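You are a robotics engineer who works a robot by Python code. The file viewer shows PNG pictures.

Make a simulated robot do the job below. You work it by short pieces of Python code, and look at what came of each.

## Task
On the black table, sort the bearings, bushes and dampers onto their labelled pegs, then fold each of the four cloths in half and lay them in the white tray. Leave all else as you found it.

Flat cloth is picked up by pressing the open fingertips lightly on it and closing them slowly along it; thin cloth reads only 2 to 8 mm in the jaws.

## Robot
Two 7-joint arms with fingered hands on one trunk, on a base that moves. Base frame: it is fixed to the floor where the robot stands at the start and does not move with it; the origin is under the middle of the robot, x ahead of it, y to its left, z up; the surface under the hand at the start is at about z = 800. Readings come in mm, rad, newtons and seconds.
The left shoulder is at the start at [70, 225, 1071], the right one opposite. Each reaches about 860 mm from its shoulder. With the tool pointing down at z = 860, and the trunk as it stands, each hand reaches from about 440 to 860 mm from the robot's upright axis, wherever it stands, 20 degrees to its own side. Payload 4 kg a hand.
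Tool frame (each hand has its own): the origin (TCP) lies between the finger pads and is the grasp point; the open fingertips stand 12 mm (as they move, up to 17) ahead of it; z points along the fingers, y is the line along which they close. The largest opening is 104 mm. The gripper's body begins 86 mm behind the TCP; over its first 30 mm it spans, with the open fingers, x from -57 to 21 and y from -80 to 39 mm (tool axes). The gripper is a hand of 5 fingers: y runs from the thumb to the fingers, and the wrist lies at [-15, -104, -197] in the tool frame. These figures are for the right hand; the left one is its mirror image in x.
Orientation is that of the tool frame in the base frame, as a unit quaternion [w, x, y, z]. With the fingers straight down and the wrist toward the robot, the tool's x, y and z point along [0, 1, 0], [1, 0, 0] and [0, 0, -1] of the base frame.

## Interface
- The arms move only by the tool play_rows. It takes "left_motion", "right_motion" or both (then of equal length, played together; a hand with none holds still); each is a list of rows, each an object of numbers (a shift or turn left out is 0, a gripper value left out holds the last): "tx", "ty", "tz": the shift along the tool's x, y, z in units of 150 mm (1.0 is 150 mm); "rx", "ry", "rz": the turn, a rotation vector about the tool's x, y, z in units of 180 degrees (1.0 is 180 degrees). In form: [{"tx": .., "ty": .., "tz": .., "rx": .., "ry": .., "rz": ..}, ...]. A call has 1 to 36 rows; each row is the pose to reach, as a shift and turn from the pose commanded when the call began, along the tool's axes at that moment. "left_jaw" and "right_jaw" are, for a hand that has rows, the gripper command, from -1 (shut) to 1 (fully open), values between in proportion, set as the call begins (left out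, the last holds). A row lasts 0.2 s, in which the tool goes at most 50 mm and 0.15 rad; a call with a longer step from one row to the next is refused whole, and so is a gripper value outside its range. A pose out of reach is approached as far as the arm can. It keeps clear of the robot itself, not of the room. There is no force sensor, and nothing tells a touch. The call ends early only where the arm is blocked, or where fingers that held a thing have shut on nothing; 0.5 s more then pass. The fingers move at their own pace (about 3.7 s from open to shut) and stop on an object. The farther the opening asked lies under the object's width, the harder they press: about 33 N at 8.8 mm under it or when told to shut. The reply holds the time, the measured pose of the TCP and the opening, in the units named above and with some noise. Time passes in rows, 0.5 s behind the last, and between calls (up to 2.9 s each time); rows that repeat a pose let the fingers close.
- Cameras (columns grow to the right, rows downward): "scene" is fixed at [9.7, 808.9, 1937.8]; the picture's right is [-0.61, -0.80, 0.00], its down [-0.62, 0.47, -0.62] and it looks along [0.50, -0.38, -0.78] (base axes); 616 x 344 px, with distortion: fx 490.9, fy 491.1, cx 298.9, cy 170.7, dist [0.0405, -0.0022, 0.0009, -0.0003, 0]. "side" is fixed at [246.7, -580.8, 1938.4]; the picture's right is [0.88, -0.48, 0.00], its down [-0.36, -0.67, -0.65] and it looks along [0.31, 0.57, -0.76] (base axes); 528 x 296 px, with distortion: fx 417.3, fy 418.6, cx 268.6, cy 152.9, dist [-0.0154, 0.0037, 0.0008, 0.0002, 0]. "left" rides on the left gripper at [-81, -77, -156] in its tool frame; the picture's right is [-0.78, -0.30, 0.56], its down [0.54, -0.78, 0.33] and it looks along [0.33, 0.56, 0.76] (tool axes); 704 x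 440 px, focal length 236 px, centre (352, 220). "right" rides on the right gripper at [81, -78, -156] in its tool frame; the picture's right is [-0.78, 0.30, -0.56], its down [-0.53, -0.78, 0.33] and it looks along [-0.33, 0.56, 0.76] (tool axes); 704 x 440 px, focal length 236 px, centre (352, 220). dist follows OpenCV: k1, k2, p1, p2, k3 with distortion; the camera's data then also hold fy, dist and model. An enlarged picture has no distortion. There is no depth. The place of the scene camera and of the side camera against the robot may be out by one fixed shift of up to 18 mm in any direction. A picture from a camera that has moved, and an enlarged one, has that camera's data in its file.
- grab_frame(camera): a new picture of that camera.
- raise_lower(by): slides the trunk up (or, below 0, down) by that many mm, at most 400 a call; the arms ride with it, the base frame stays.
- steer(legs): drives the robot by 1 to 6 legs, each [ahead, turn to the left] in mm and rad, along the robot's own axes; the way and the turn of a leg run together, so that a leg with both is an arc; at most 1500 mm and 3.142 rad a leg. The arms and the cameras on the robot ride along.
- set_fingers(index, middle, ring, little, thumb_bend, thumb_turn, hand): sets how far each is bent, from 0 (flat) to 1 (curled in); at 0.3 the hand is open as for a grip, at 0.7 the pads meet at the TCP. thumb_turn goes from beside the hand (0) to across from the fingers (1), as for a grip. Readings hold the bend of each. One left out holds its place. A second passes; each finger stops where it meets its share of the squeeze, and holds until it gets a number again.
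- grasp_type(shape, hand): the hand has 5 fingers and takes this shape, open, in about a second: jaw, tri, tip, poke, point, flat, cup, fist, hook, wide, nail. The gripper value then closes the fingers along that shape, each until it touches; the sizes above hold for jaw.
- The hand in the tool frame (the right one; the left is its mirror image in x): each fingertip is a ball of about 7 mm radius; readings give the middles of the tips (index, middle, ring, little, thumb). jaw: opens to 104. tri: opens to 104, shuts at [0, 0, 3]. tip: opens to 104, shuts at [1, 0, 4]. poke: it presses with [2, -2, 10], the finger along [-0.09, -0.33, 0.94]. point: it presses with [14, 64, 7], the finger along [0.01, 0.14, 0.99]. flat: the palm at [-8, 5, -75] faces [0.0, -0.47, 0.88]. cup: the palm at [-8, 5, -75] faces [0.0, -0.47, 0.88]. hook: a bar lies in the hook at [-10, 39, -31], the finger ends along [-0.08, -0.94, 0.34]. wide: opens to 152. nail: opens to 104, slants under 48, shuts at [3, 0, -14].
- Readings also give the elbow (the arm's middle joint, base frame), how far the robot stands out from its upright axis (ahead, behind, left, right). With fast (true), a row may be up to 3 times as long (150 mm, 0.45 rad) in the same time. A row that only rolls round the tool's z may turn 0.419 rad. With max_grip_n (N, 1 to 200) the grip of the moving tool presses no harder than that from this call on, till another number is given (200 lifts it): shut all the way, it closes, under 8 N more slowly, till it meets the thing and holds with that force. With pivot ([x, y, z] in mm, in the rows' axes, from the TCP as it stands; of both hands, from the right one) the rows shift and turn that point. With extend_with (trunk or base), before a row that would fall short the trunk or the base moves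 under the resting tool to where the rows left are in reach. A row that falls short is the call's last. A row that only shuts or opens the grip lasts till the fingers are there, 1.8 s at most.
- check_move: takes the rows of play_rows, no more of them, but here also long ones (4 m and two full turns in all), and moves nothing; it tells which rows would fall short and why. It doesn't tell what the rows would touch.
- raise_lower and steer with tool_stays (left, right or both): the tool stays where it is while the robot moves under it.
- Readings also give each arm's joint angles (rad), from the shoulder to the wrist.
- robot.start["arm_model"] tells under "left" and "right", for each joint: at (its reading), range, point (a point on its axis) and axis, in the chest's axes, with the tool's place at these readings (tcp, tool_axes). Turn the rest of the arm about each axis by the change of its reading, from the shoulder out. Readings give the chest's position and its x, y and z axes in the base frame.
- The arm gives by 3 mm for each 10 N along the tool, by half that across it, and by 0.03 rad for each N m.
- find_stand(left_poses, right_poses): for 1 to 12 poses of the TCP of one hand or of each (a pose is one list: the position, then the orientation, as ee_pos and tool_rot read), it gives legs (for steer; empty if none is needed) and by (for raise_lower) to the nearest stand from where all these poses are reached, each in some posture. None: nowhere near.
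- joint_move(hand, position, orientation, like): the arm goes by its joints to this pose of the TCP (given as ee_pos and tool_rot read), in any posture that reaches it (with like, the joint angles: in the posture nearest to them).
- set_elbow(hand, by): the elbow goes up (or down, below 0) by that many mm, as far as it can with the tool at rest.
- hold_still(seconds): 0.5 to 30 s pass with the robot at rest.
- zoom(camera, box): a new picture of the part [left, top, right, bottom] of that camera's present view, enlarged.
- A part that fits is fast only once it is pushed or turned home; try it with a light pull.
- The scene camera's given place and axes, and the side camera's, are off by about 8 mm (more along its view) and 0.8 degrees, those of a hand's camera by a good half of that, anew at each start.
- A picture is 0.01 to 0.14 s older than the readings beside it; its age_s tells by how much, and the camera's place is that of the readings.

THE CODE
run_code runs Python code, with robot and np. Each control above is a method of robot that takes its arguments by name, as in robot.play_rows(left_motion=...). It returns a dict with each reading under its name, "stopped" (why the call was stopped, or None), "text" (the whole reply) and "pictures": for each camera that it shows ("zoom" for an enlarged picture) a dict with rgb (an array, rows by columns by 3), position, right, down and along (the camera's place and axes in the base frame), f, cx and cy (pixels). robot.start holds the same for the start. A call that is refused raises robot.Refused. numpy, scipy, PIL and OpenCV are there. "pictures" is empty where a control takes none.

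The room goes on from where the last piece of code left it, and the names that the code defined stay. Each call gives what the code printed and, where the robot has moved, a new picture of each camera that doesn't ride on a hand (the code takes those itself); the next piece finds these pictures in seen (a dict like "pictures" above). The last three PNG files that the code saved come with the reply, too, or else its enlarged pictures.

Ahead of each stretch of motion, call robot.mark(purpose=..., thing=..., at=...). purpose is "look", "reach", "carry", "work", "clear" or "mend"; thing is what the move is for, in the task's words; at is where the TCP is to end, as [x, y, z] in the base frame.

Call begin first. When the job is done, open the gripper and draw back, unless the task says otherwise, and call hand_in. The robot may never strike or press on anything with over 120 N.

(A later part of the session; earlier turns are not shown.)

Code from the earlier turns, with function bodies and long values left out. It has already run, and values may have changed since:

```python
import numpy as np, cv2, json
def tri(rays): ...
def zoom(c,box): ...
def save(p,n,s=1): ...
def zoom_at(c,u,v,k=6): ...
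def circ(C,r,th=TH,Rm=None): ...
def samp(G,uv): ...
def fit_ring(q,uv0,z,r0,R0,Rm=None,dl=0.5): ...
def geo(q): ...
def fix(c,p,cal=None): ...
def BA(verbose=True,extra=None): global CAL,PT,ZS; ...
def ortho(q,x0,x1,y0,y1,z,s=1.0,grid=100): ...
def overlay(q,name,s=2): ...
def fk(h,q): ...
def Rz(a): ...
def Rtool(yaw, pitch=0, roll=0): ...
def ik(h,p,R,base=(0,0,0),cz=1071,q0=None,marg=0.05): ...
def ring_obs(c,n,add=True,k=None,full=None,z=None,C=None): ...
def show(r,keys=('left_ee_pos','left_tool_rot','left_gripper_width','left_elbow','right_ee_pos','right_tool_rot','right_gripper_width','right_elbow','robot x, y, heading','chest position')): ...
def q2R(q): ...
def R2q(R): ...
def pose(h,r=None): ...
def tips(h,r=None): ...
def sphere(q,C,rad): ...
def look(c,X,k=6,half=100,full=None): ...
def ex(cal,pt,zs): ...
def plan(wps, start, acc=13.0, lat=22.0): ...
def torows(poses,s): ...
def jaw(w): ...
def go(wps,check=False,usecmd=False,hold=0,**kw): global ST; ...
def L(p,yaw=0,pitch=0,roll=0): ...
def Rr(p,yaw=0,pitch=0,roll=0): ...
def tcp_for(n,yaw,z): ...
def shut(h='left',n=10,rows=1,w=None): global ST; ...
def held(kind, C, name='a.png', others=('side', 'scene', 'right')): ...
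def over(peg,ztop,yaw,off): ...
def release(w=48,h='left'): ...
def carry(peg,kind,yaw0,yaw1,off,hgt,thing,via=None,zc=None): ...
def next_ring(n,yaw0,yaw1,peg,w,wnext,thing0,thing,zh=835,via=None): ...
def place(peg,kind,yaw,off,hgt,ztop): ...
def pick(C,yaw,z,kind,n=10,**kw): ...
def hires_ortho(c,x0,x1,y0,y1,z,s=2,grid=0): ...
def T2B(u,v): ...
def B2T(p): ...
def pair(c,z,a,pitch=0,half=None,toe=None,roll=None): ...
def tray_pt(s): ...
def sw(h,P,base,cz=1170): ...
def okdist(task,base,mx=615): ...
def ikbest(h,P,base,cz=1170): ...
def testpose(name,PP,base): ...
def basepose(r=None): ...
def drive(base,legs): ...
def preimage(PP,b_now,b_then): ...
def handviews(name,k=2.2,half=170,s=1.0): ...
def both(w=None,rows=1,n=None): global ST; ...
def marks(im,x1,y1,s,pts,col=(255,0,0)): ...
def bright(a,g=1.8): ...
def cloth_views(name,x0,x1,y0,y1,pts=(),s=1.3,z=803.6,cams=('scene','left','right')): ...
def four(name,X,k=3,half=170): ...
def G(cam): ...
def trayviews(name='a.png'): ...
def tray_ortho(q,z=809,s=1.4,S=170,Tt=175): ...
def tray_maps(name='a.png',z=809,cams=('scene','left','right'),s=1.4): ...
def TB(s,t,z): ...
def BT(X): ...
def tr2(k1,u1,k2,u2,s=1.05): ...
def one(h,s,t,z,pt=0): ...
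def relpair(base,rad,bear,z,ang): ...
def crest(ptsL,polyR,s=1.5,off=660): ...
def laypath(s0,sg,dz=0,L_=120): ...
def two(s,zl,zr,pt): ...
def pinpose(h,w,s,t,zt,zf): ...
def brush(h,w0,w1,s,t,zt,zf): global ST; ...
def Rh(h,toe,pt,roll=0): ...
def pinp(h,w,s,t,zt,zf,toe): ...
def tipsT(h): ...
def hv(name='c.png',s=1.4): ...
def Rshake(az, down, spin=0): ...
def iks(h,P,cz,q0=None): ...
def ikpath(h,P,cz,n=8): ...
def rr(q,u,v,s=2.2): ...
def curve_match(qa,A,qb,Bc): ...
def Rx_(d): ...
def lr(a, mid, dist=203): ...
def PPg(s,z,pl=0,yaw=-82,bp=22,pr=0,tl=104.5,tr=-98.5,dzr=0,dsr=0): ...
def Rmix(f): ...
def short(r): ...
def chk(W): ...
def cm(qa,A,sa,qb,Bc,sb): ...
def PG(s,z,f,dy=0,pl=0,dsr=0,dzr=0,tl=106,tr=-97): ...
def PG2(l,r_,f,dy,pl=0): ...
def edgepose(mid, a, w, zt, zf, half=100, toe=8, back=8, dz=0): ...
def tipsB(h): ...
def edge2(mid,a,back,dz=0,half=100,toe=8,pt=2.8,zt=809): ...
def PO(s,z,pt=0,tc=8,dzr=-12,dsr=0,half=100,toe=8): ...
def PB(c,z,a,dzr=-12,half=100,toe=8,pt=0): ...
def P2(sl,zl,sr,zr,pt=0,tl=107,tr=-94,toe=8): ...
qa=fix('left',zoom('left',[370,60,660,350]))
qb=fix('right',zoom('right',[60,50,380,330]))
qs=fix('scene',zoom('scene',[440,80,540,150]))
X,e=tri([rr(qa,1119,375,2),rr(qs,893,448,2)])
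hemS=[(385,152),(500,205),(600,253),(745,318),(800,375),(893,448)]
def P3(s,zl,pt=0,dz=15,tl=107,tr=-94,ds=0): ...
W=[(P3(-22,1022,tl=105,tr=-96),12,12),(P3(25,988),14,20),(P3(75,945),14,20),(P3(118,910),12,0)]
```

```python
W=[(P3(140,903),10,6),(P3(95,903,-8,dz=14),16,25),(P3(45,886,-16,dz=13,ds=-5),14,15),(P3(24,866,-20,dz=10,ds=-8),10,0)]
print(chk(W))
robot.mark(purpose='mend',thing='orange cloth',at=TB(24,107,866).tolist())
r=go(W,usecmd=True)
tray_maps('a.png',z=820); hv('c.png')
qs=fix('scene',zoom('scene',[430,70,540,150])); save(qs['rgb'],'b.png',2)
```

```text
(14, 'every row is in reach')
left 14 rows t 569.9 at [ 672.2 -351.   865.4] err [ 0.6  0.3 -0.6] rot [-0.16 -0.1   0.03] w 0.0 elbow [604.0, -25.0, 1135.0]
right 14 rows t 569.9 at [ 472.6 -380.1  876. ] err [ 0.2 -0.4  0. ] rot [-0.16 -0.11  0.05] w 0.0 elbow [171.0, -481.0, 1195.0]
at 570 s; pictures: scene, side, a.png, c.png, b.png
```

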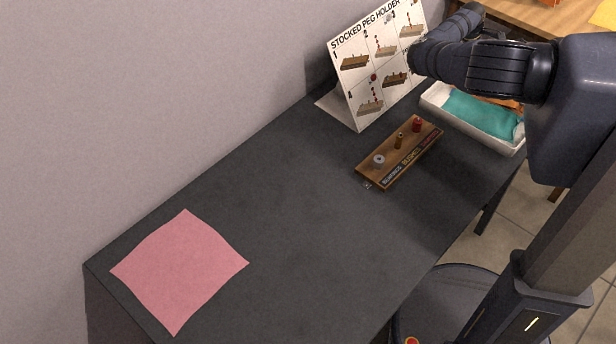

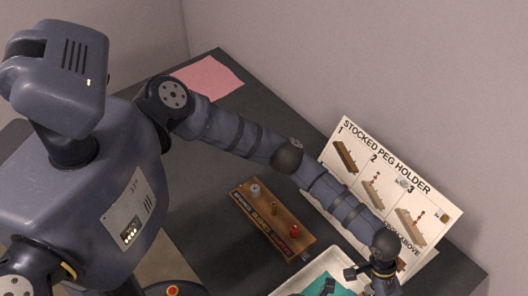

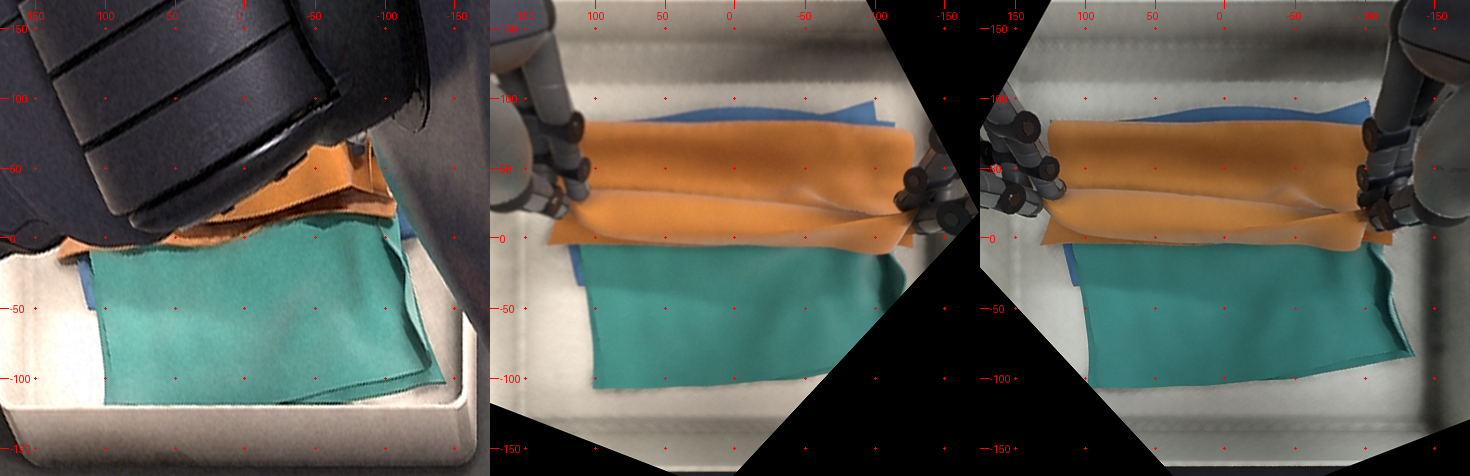

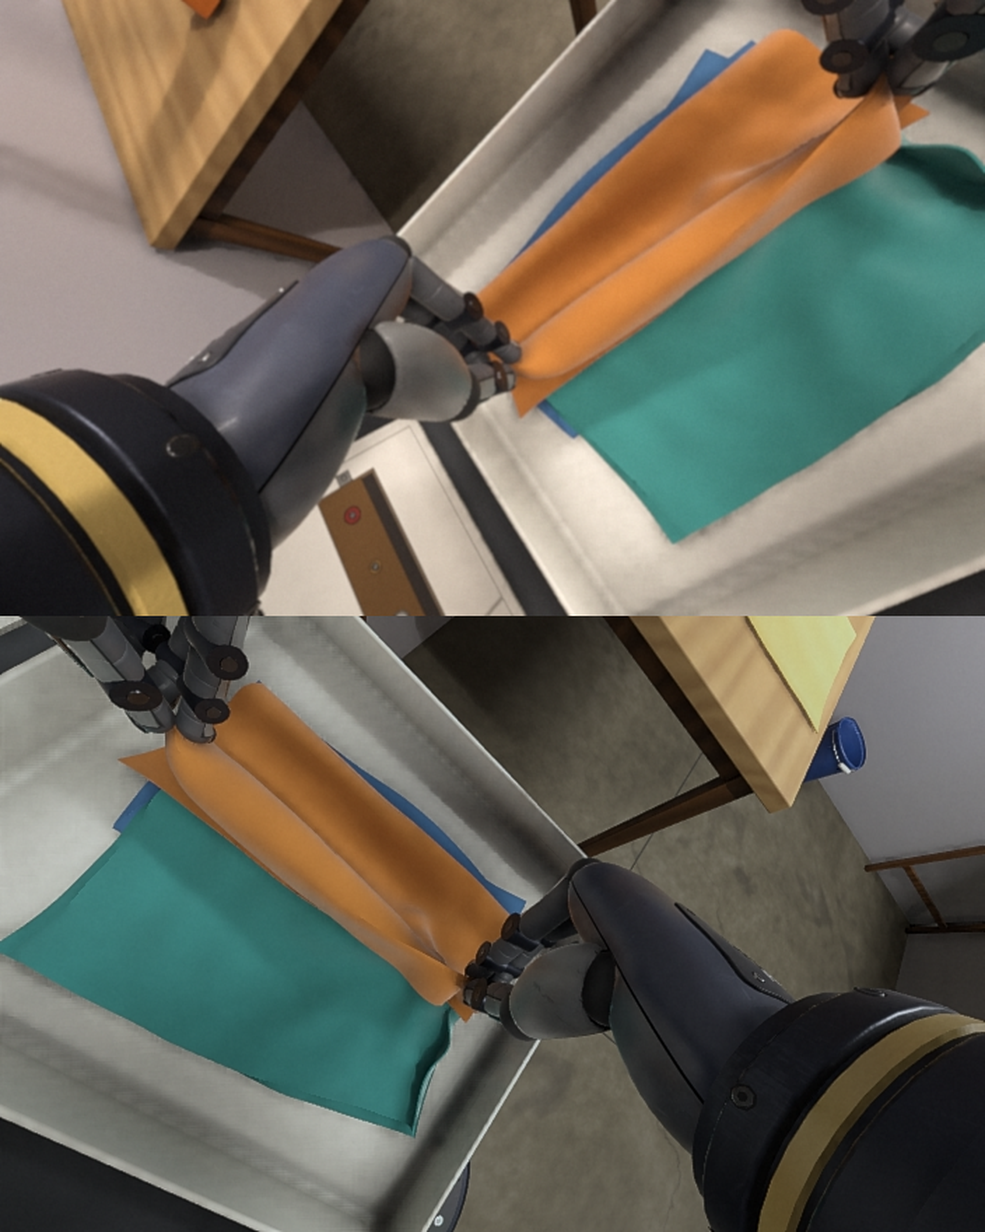

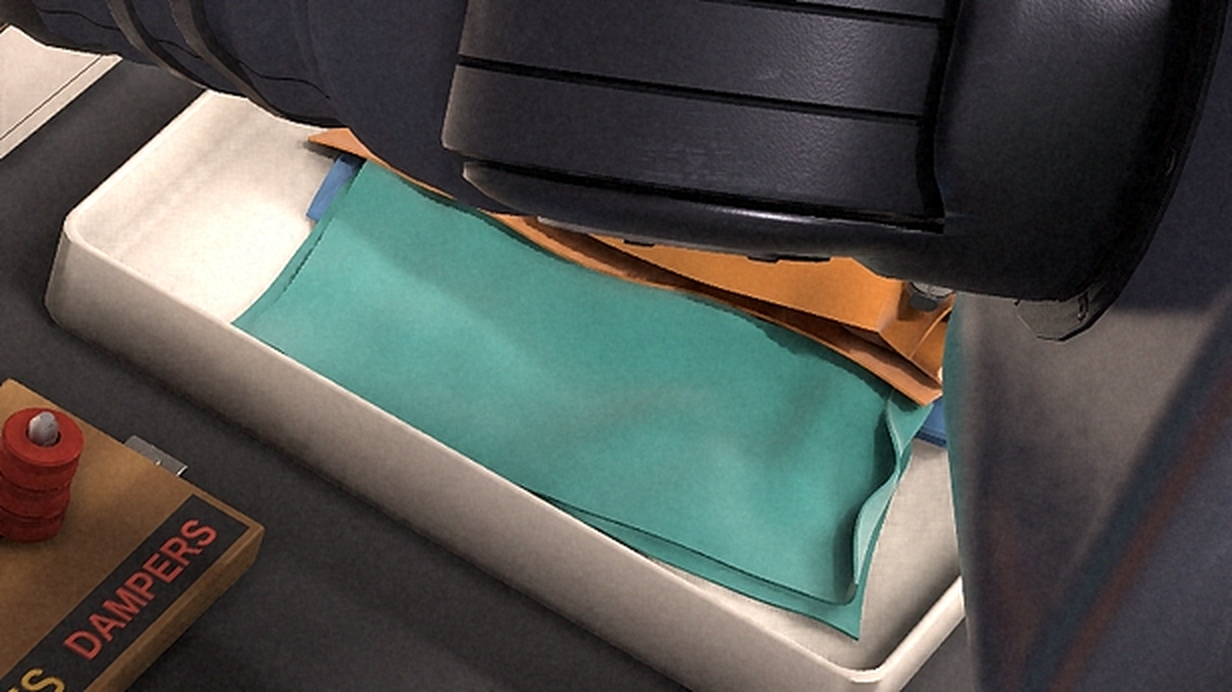

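```python
qa=fix('left',zoom('left',[330,0,690,310])); qb=fix('right',zoom('right',[70,30,390,310]))
save(qa['rgb'],'a.png',2.0); save(qb['rgb'],'b.png',2.0)
```

```text
at 570 s; pictures: a.png, b.png
```

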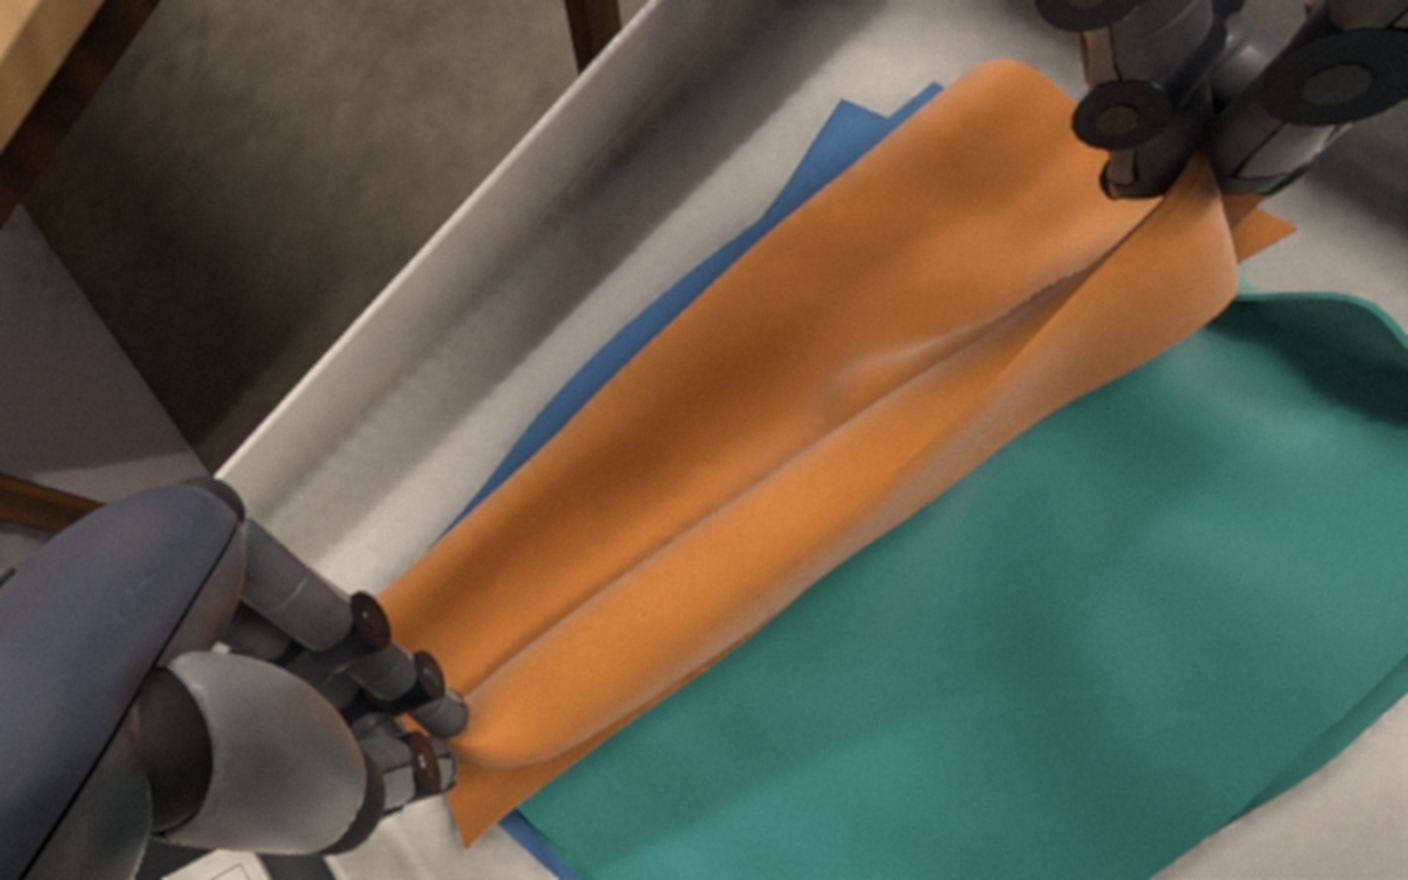

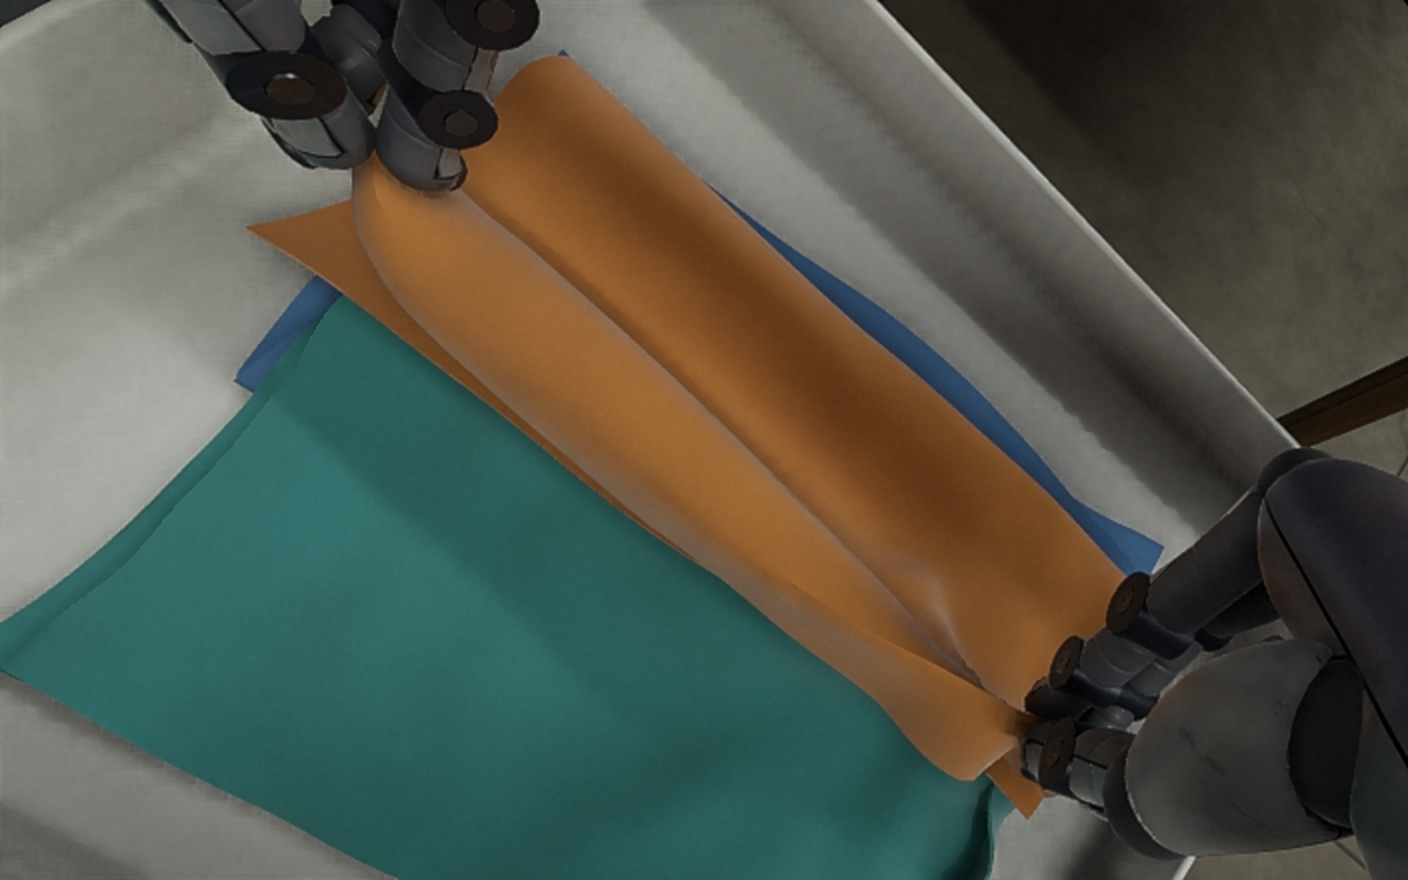

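```python
hemS=[(520,218),(600,245),(700,278),(800,308),(880,332)]
hemL=[(455,755),(490,768),(540,764),(620,720),(750,625),(850,555),(930,500),(1050,412),(1150,360),(1236,298),(1222,200)]
hemR=[(372,155),(355,200),(365,250),(410,315),(520,415),(640,515),(730,582),(860,690),(930,760),(968,780),(1015,745)]
print('S-L'); cm(qs,hemS,2.0,qa,hemL,2.0)
print('S-R'); cm(qs,hemS,2.0,qb,hemR,2.0)
print('L-R'); cm(qa,hemL[1:5],2.0,qb,hemR,2.0)
lowS=[(306,141),(400,176),(500,222),(600,268),(700,296),(800,333),(925,406)]
print('lower'); 
for a_,b_ in [((467,848),(247,228)),((1296,229),(1029,818))]:
    X,e=tri([rr(qa,*a_,2),rr(qb,*b_,2)]); print(BT(X).round(1),np.round(e,1))
print('fold'); cm(qa,[(390,592),(500,495),(650,350),(800,210),(960,75)],2.0,qb,[(565,58),(700,180),(870,335),(1030,470),(1120,570)],2.0)
print('ridge'); cm(qa,[(470,695),(600,605),(750,490),(900,385),(1050,290)],2.0,qb,[(465,192),(600,305),(750,450),(870,570),(980,680)],2.0)
```

```text
S-L
(520, 218) [([665.0, 687.0], [-3.0, 50.0, 824.0], np.float64(0.0))]
(600, 245) [([760.0, 618.0], [-4.0, 18.0, 832.0], np.float64(0.1))]
(700, 278) [([902.0, 519.0], [-5.0, -20.0, 841.0], np.float64(0.1))]
(800, 308) [([1084.0, 394.0], [-8.0, -58.0, 853.0], np.float64(0.1))]
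(880, 332) [([1232.0, 271.0], [-6.0, -86.0, 859.0], np.float64(0.1))]
S-R
(520, 218) [([561.0, 449.0], [-2.0, 50.0, 823.0], np.float64(0.2))]
(600, 245) [([656.0, 527.0], [-3.0, 19.0, 831.0], np.float64(0.2))]
(700, 278) [([775.0, 619.0], [-4.0, -20.0, 840.0], np.float64(0.2))]
(800, 308) [([887.0, 717.0], [-7.0, -58.0, 852.0], np.float64(0.0))]
(880, 332) [([979.0, 772.0], [-4.0, -86.0, 857.0], np.float64(0.1))]
L-R
(490, 768) [([362.0, 233.0], [9.0, 103.0, 844.0], np.float64(0.0)), ([973.0, 776.0], [-16.0, 3.0, 1158.0], np.float64(0.0))]
(540, 764) [([520.0, 415.0], [11.0, 156.0, 582.0], np.float64(0.1))]
(620, 720) [([410.0, 315.0], [-3.0, 58.0, 894.0], np.float64(0.7))]
(750, 625) [([402.0, 304.0], [-5.0, 32.0, 946.0], np.float64(0.0)), ([410.0, 315.0], [-6.0, 32.0, 943.0], np.float64(0.2)), ([632.0, 508.0], [-4.0, 23.0, 846.0], np.float64(0.0)), ([640.0, 515.0], [-4.0, 22.0, 838.0], np.float64(0.0))]
lower
[ -4.9 136.7 813. ] [0.4 0.4]
[  -6.1 -111.7  839.7] [0.6 0.6]
fold
(390, 592) [([1089.0, 536.0], [-65.0, 1.0, 1183.0], np.float64(0.0))]
(500, 495) [([1120.0, 570.0], [-95.0, 32.0, 1261.0], np.float64(0.0))]
(650, 350) [([700.0, 180.0], [28.0, 19.0, 953.0], np.float64(0.5))]
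(800, 210) [([700.0, 180.0], [19.0, 9.0, 976.0], np.float64(0.4)), ([870.0, 335.0], [31.0, -6.0, 945.0], np.float64(0.5)), ([1104.0, 553.0], [108.0, -103.0, 755.0], np.float64(0.0))]
(960, 75) [([565.0, 58.0], [10.0, 10.0, 997.0], np.float64(0.6))]
ridge
(470, 695) [([791.0, 491.0], [-88.0, -79.0, 1477.0], np.float64(0.0))]
(600, 605) [([881.0, 581.0], [-169.0, 6.0, 2024.0], np.float64(0.0))]
(750, 490) [([853.0, 553.0], [39.0, -22.0, 743.0], np.float64(0.0)), ([870.0, 570.0], [46.0, -32.0, 697.0], np.float64(0.3))]
(900, 385) [([916.0, 616.0], [23.0, -49.0, 824.0], np.float64(0.0))]
(1050, 290) [([980.0, 680.0], [15.0, -72.0, 849.0], np.float64(0.8))]
at 570 s; pictures: none, as the robot has not moved
```

```python
W=[(P3(60,890,-18,dz=12,ds=-4),14,12),(P3(98,893,-18,dz=12,ds=-4),12,8),(P3(78,866,-24,dz=12,ds=-6),10,8),(P3(70,850,-25,dz=12,ds=-8),8,0)]
print(chk(W))
robot.mark(purpose='mend',thing='orange cloth',at=TB(70,107,850).tolist())
r=go(W,usecmd=True)
tray_maps('a.png',z=820)
qa=fix('left',zoom('left',[330,0,690,310])); qb=fix('right',zoom('right',[70,30,390,310]))
save(np.vstack([qa['rgb'],qb['rgb']]),'c.png',1.5)
qs=fix('scene',zoom('scene',[430,70,540,150])); save(qs['rgb'],'b.png',2)
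```

```text
(13, 'every row is in reach')
left 13 rows t 572.9 at [ 680.1 -396.6  849.5] err [ 0.2 -0.1 -0.5] rot [-0.31 -0.12  0.17] w 0.0 elbow [555.0, -130.0, 1172.0]
right 13 rows t 572.9 at [ 480.1 -425.3  862.1] err [-0.6 -0.3  0.1] rot [-0.09  0.29 -0.06] w 0.0 elbow [166.0, -483.0, 1194.0]
at 573 s; pictures: scene, side, a.png, c.png, b.png
```

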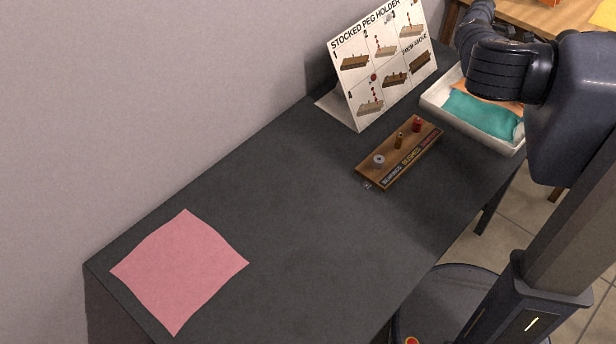

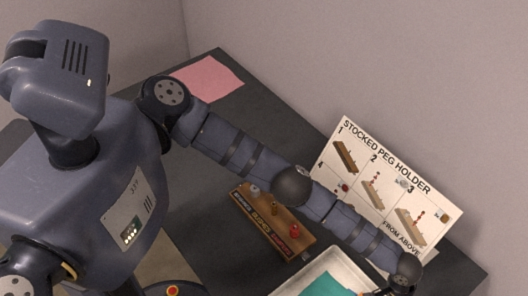

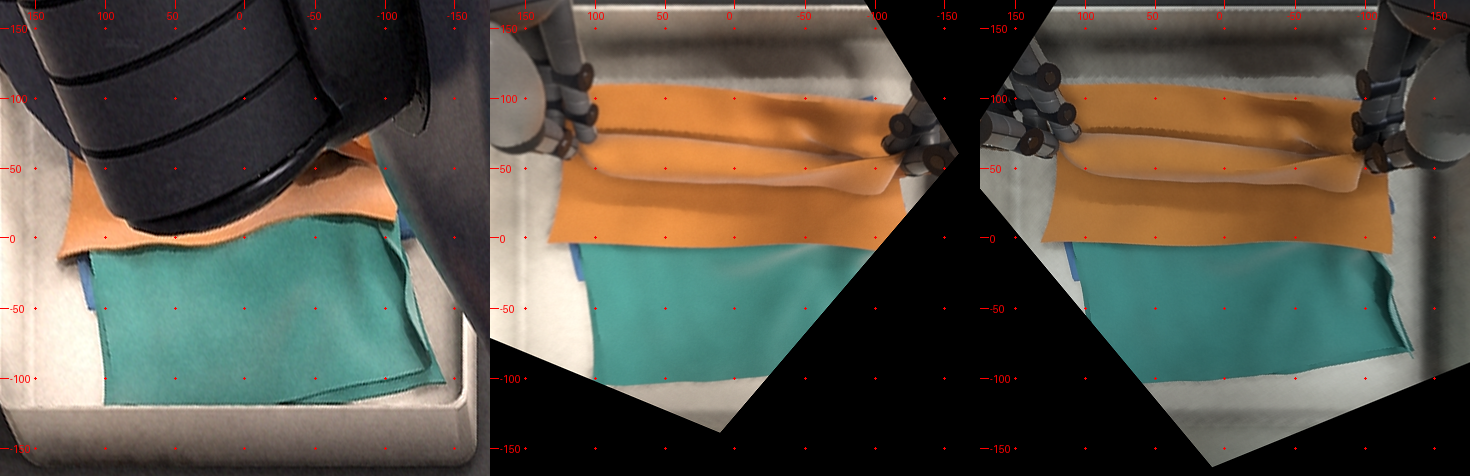

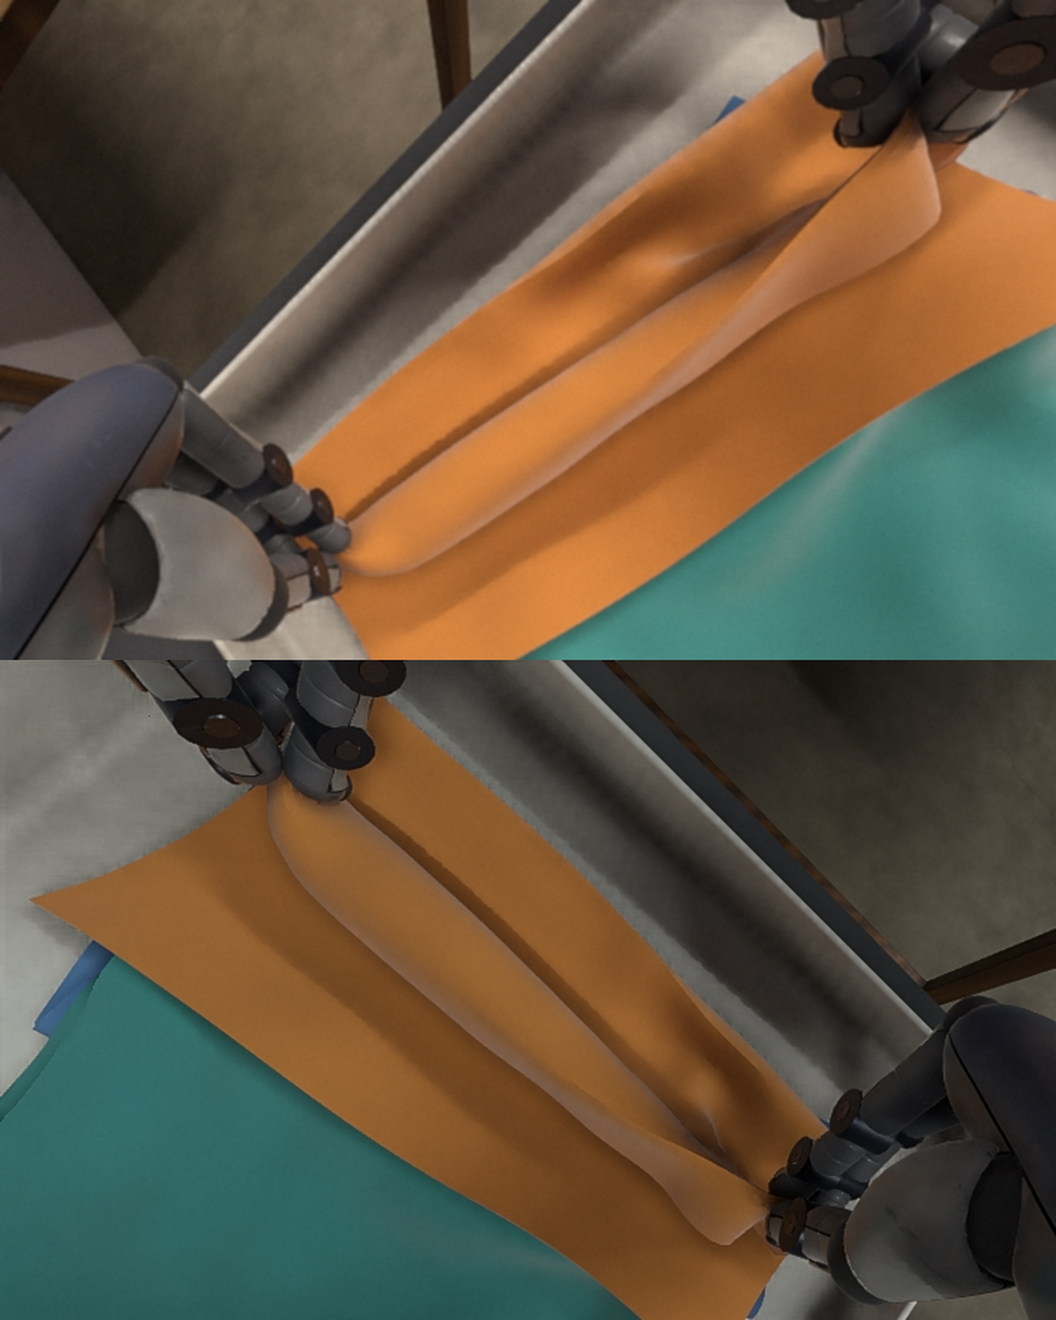

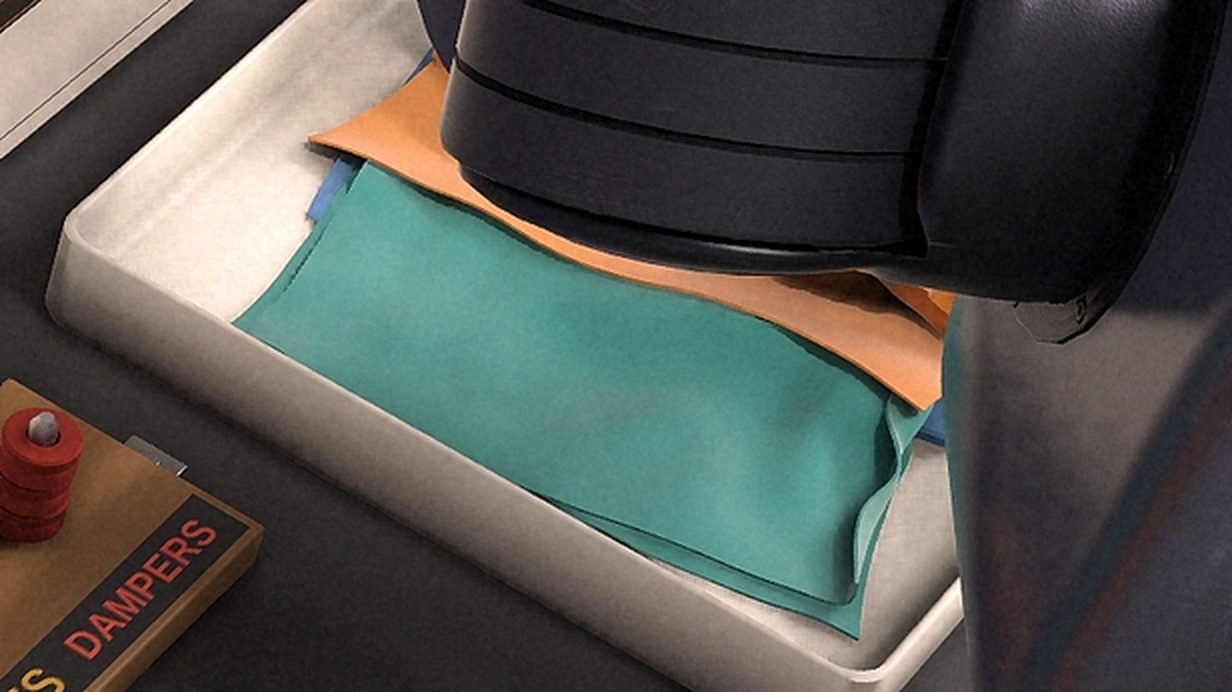

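```python
W=[(P3(64,839,-25,dz=14,ds=-9),7,5),(P3(48,833,-25,dz=15,ds=-12),7,0)]
r=go(W,usecmd=True)
tray_maps('a.png',z=822)
qa=fix('left',zoom('left',[330,0,690,310])); qb=fix('right',zoom('right',[70,30,390,310]))
save(np.vstack([qa['rgb'],qb['rgb']]),'c.png',1.5)
qs=fix('scene',zoom('scene',[430,70,540,150])); save(qs['rgb'],'b.png',2)
```

```text
left 5 rows t 574.6 at [ 676.6 -374.9  832.4] err [ 0.7 -0.  -0.6] rot [-0.42 -0.23  0.15] w 0.0 elbow [569.0, -95.0, 1147.0]
right 5 rows t 574.6 at [ 475.7 -399.2  848.3] err [-0.3  0.2  0.3] rot [-0.09  0.29 -0.06] w 0.0 elbow [168.0, -477.0, 1183.0]
at 575 s; pictures: scene, side, a.png, c.png, b.png
```

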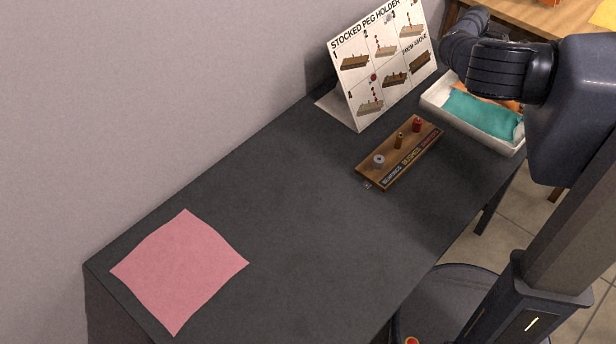

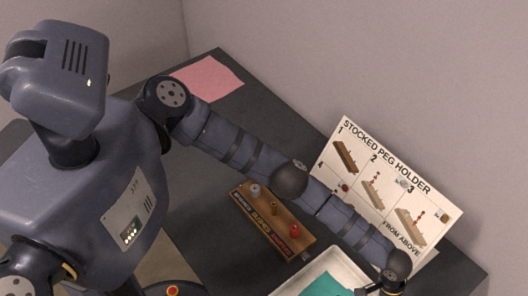

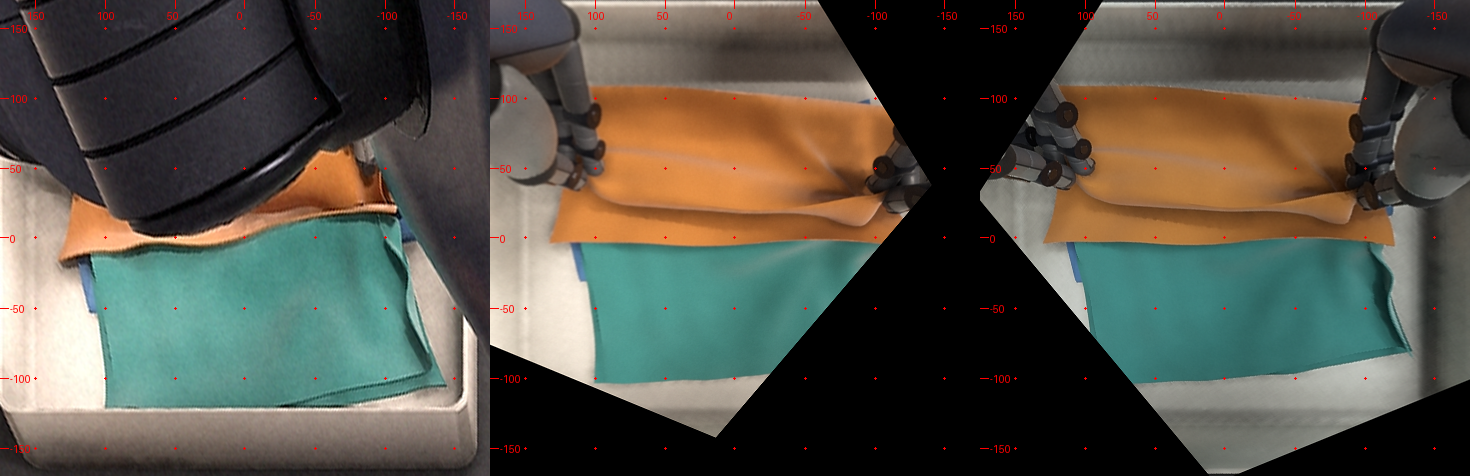

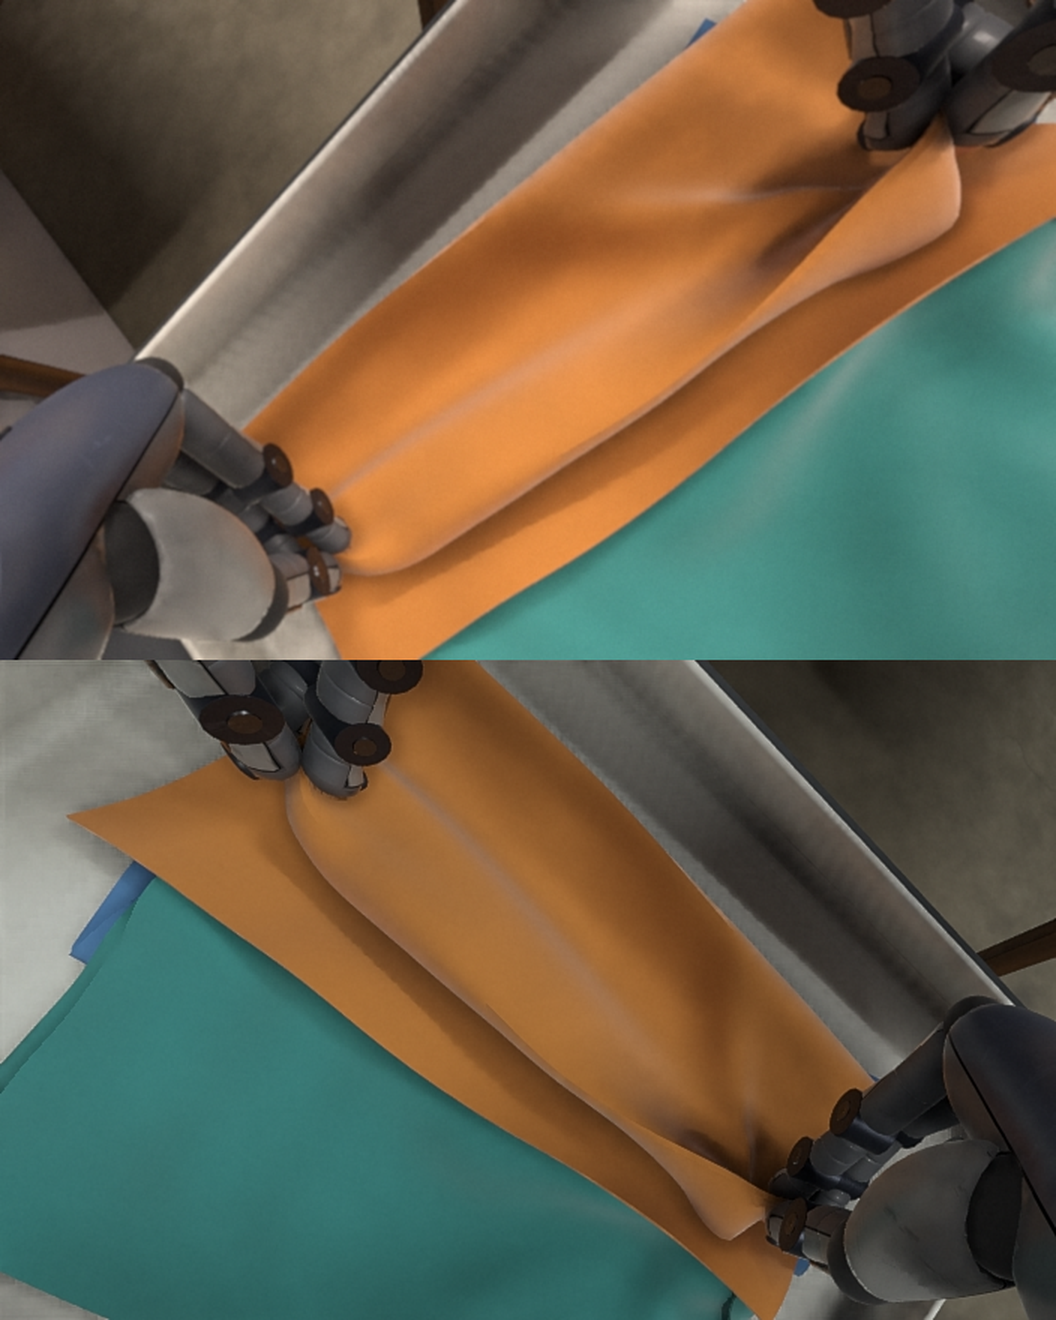

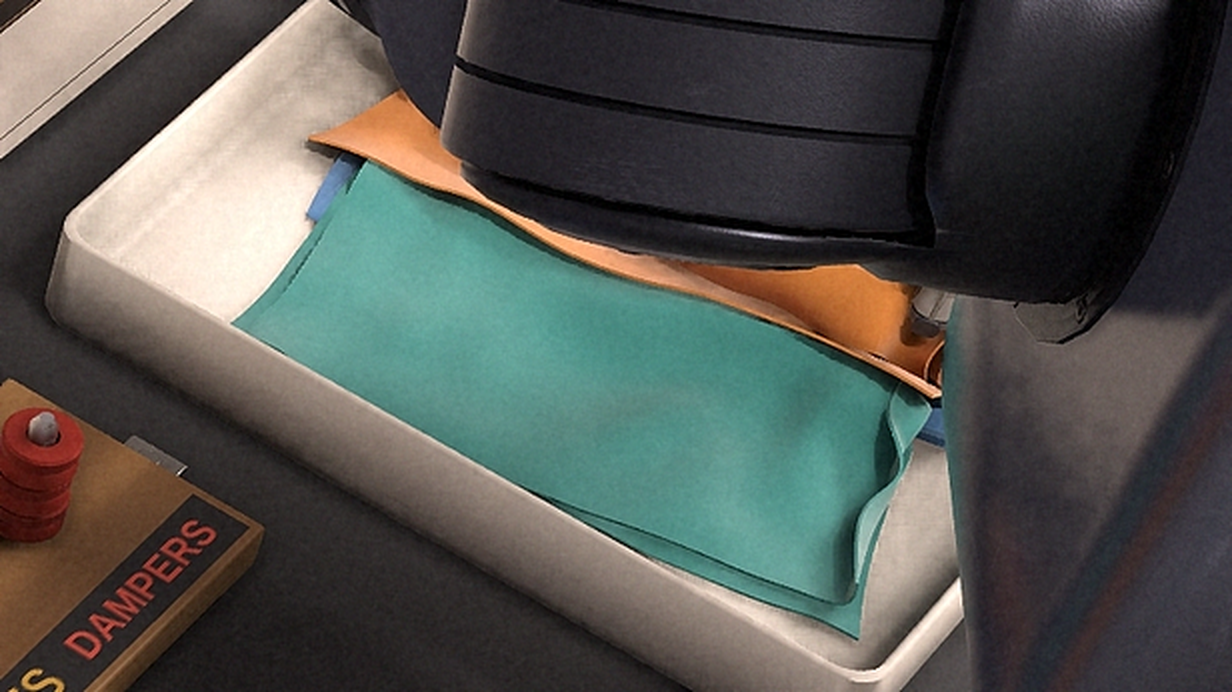

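```python
W=[(P3(31,834,-25,dz=16,ds=-8,tl=108,tr=-95),7,0)]
r=go(W,usecmd=True)
tray_maps('a.png',z=822)
qa=fix('left',zoom('left',[330,0,690,310])); qb=fix('right',zoom('right',[70,30,390,310]))
save(np.vstack([qa['rgb'],qb['rgb']]),'c.png',1.5)
qs=fix('scene',zoom('scene',[430,70,540,150])); save(qs['rgb'],'b.png',2)
```

```text
left 3 rows t 575.8 at [ 674.2 -358.3  833.1] err [ 0.4 -0.3 -0.9] rot [-0.31 -0.23  0.14] w 0.0 elbow [584.0, -68.0, 1141.0]
right 3 rows t 575.8 at [ 472.4 -387.1  849.9] err [-0.3 -0.3 -0.1] rot [-0.09  0.29 -0.06] w 0.0 elbow [168.0, -476.0, 1183.0]
at 576 s; pictures: scene, side, a.png, c.png, b.png
```

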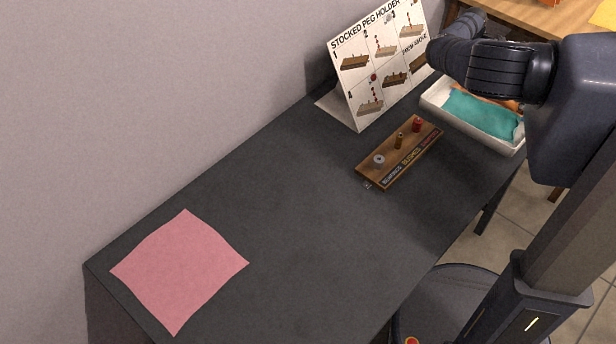

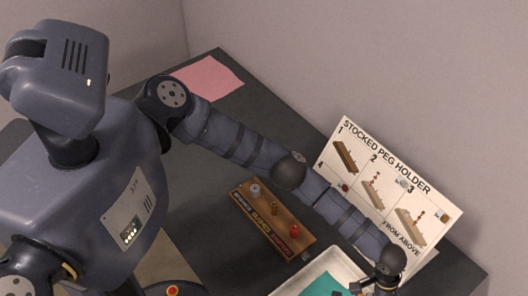

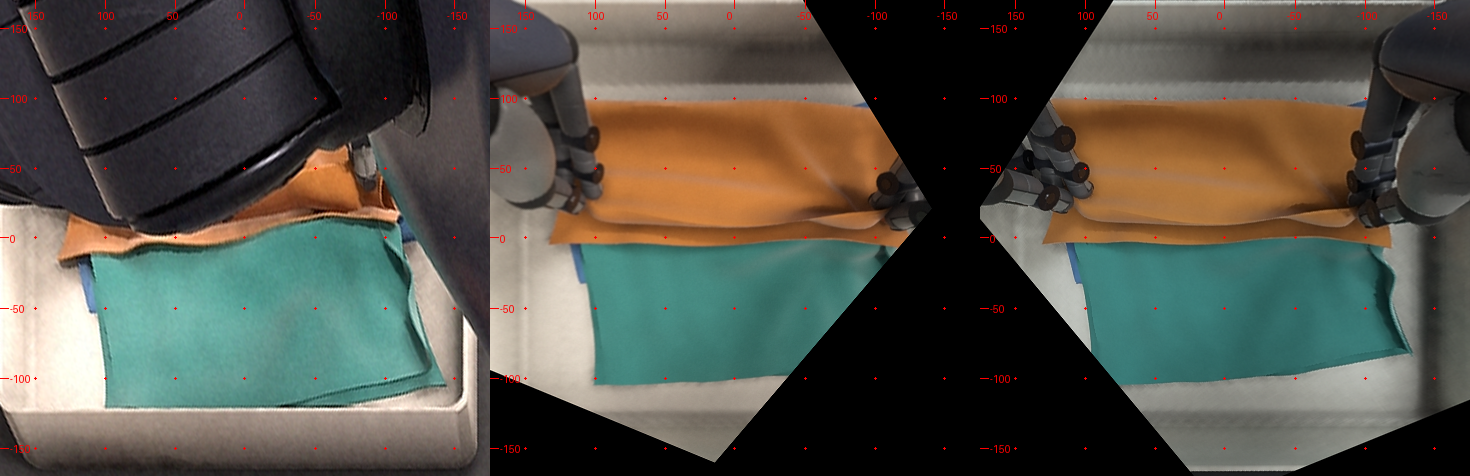

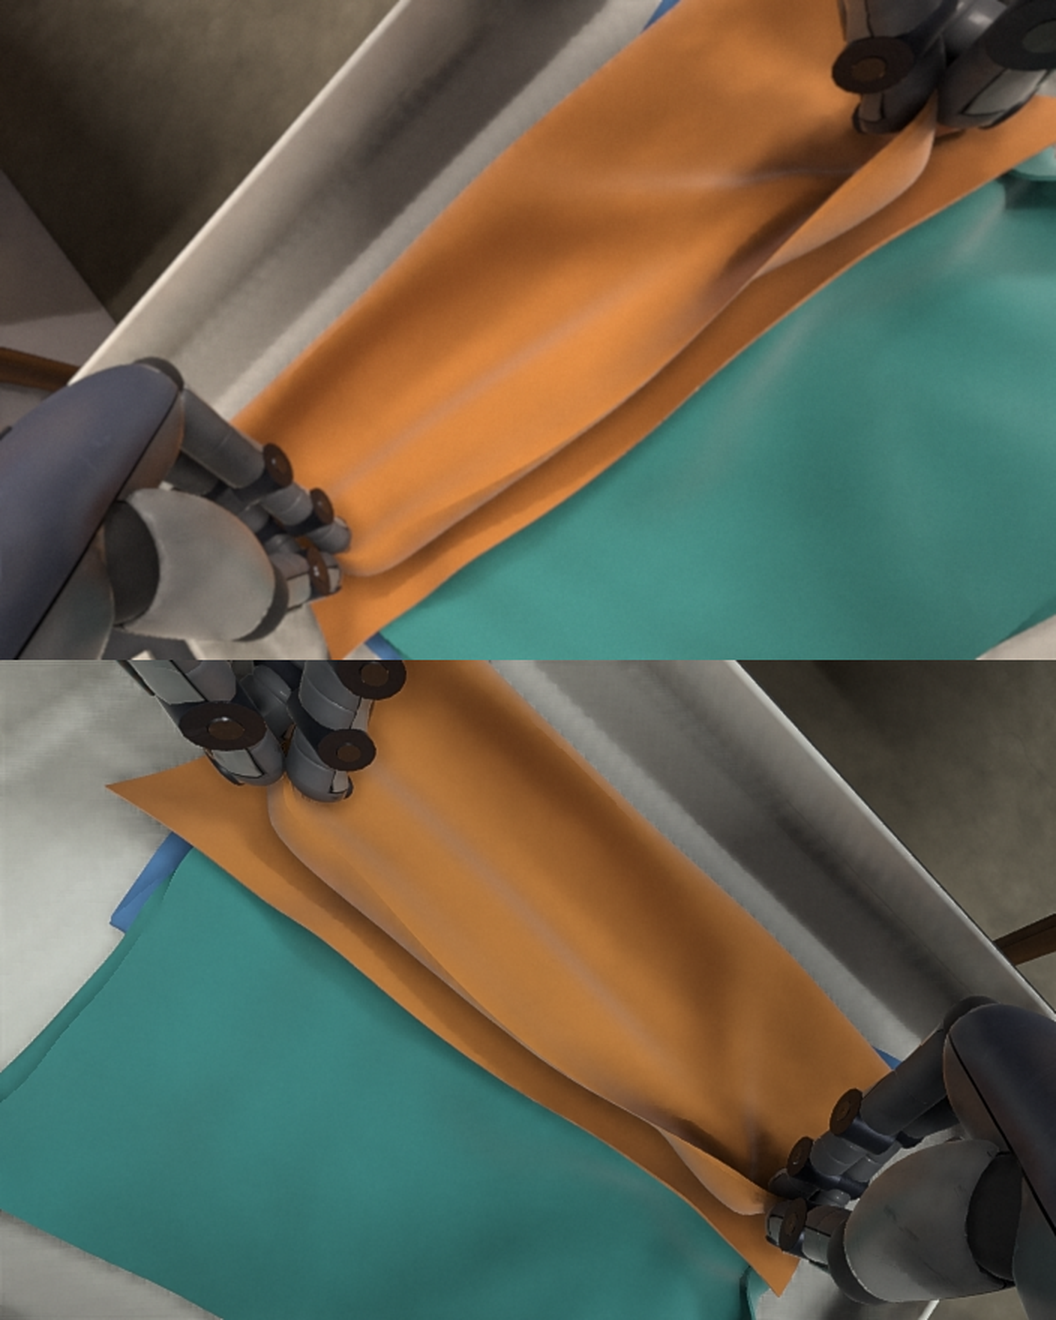

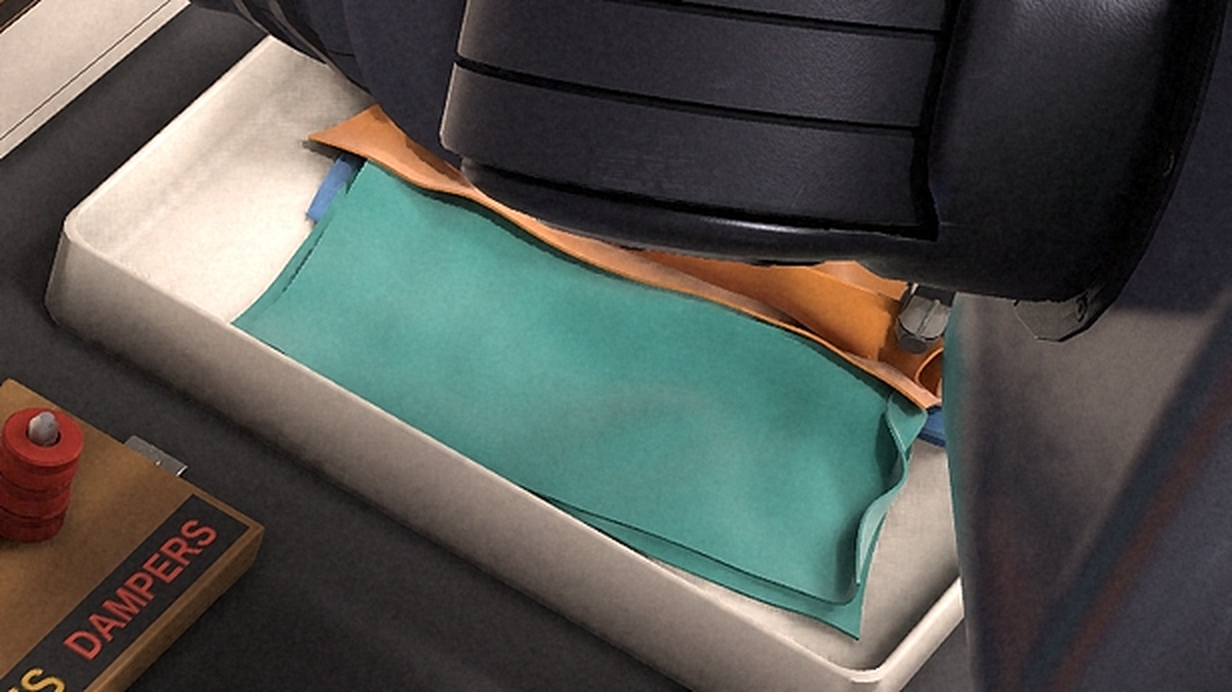

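```python
W=[(P3(31,843,-27,dz=22,ds=-9,tl=108,tr=-95),6,3),(P3(36,832,-27,dz=16,ds=-6,tl=108,tr=-95),6,0)]
r=go(W,usecmd=True)
tray_maps('a.png',z=822)
qa=fix('left',zoom('left',[330,0,690,310])); qb=fix('right',zoom('right',[70,30,390,310]))
save(np.vstack([qa['rgb'],qb['rgb']]),'c.png',1.5)
qs=fix('scene',zoom('scene',[430,70,540,150])); save(qs['rgb'],'b.png',2)
```

```text
left 6 rows t 577.4 at [ 674.8 -363.6  832.2] err [ 0.1 -0.7  0.2] rot [-0.29 -0.17  0.04] w 0.0 elbow [574.0, -90.0, 1149.0]
right 6 rows t 577.4 at [ 473.8 -394.2  848.1] err [-0.2 -0.5  0.1] rot [-0.16  0.03 -0.16] w 0.0 elbow [165.0, -477.0, 1180.0]
at 577 s; pictures: scene, side, a.png, c.png, b.png
```

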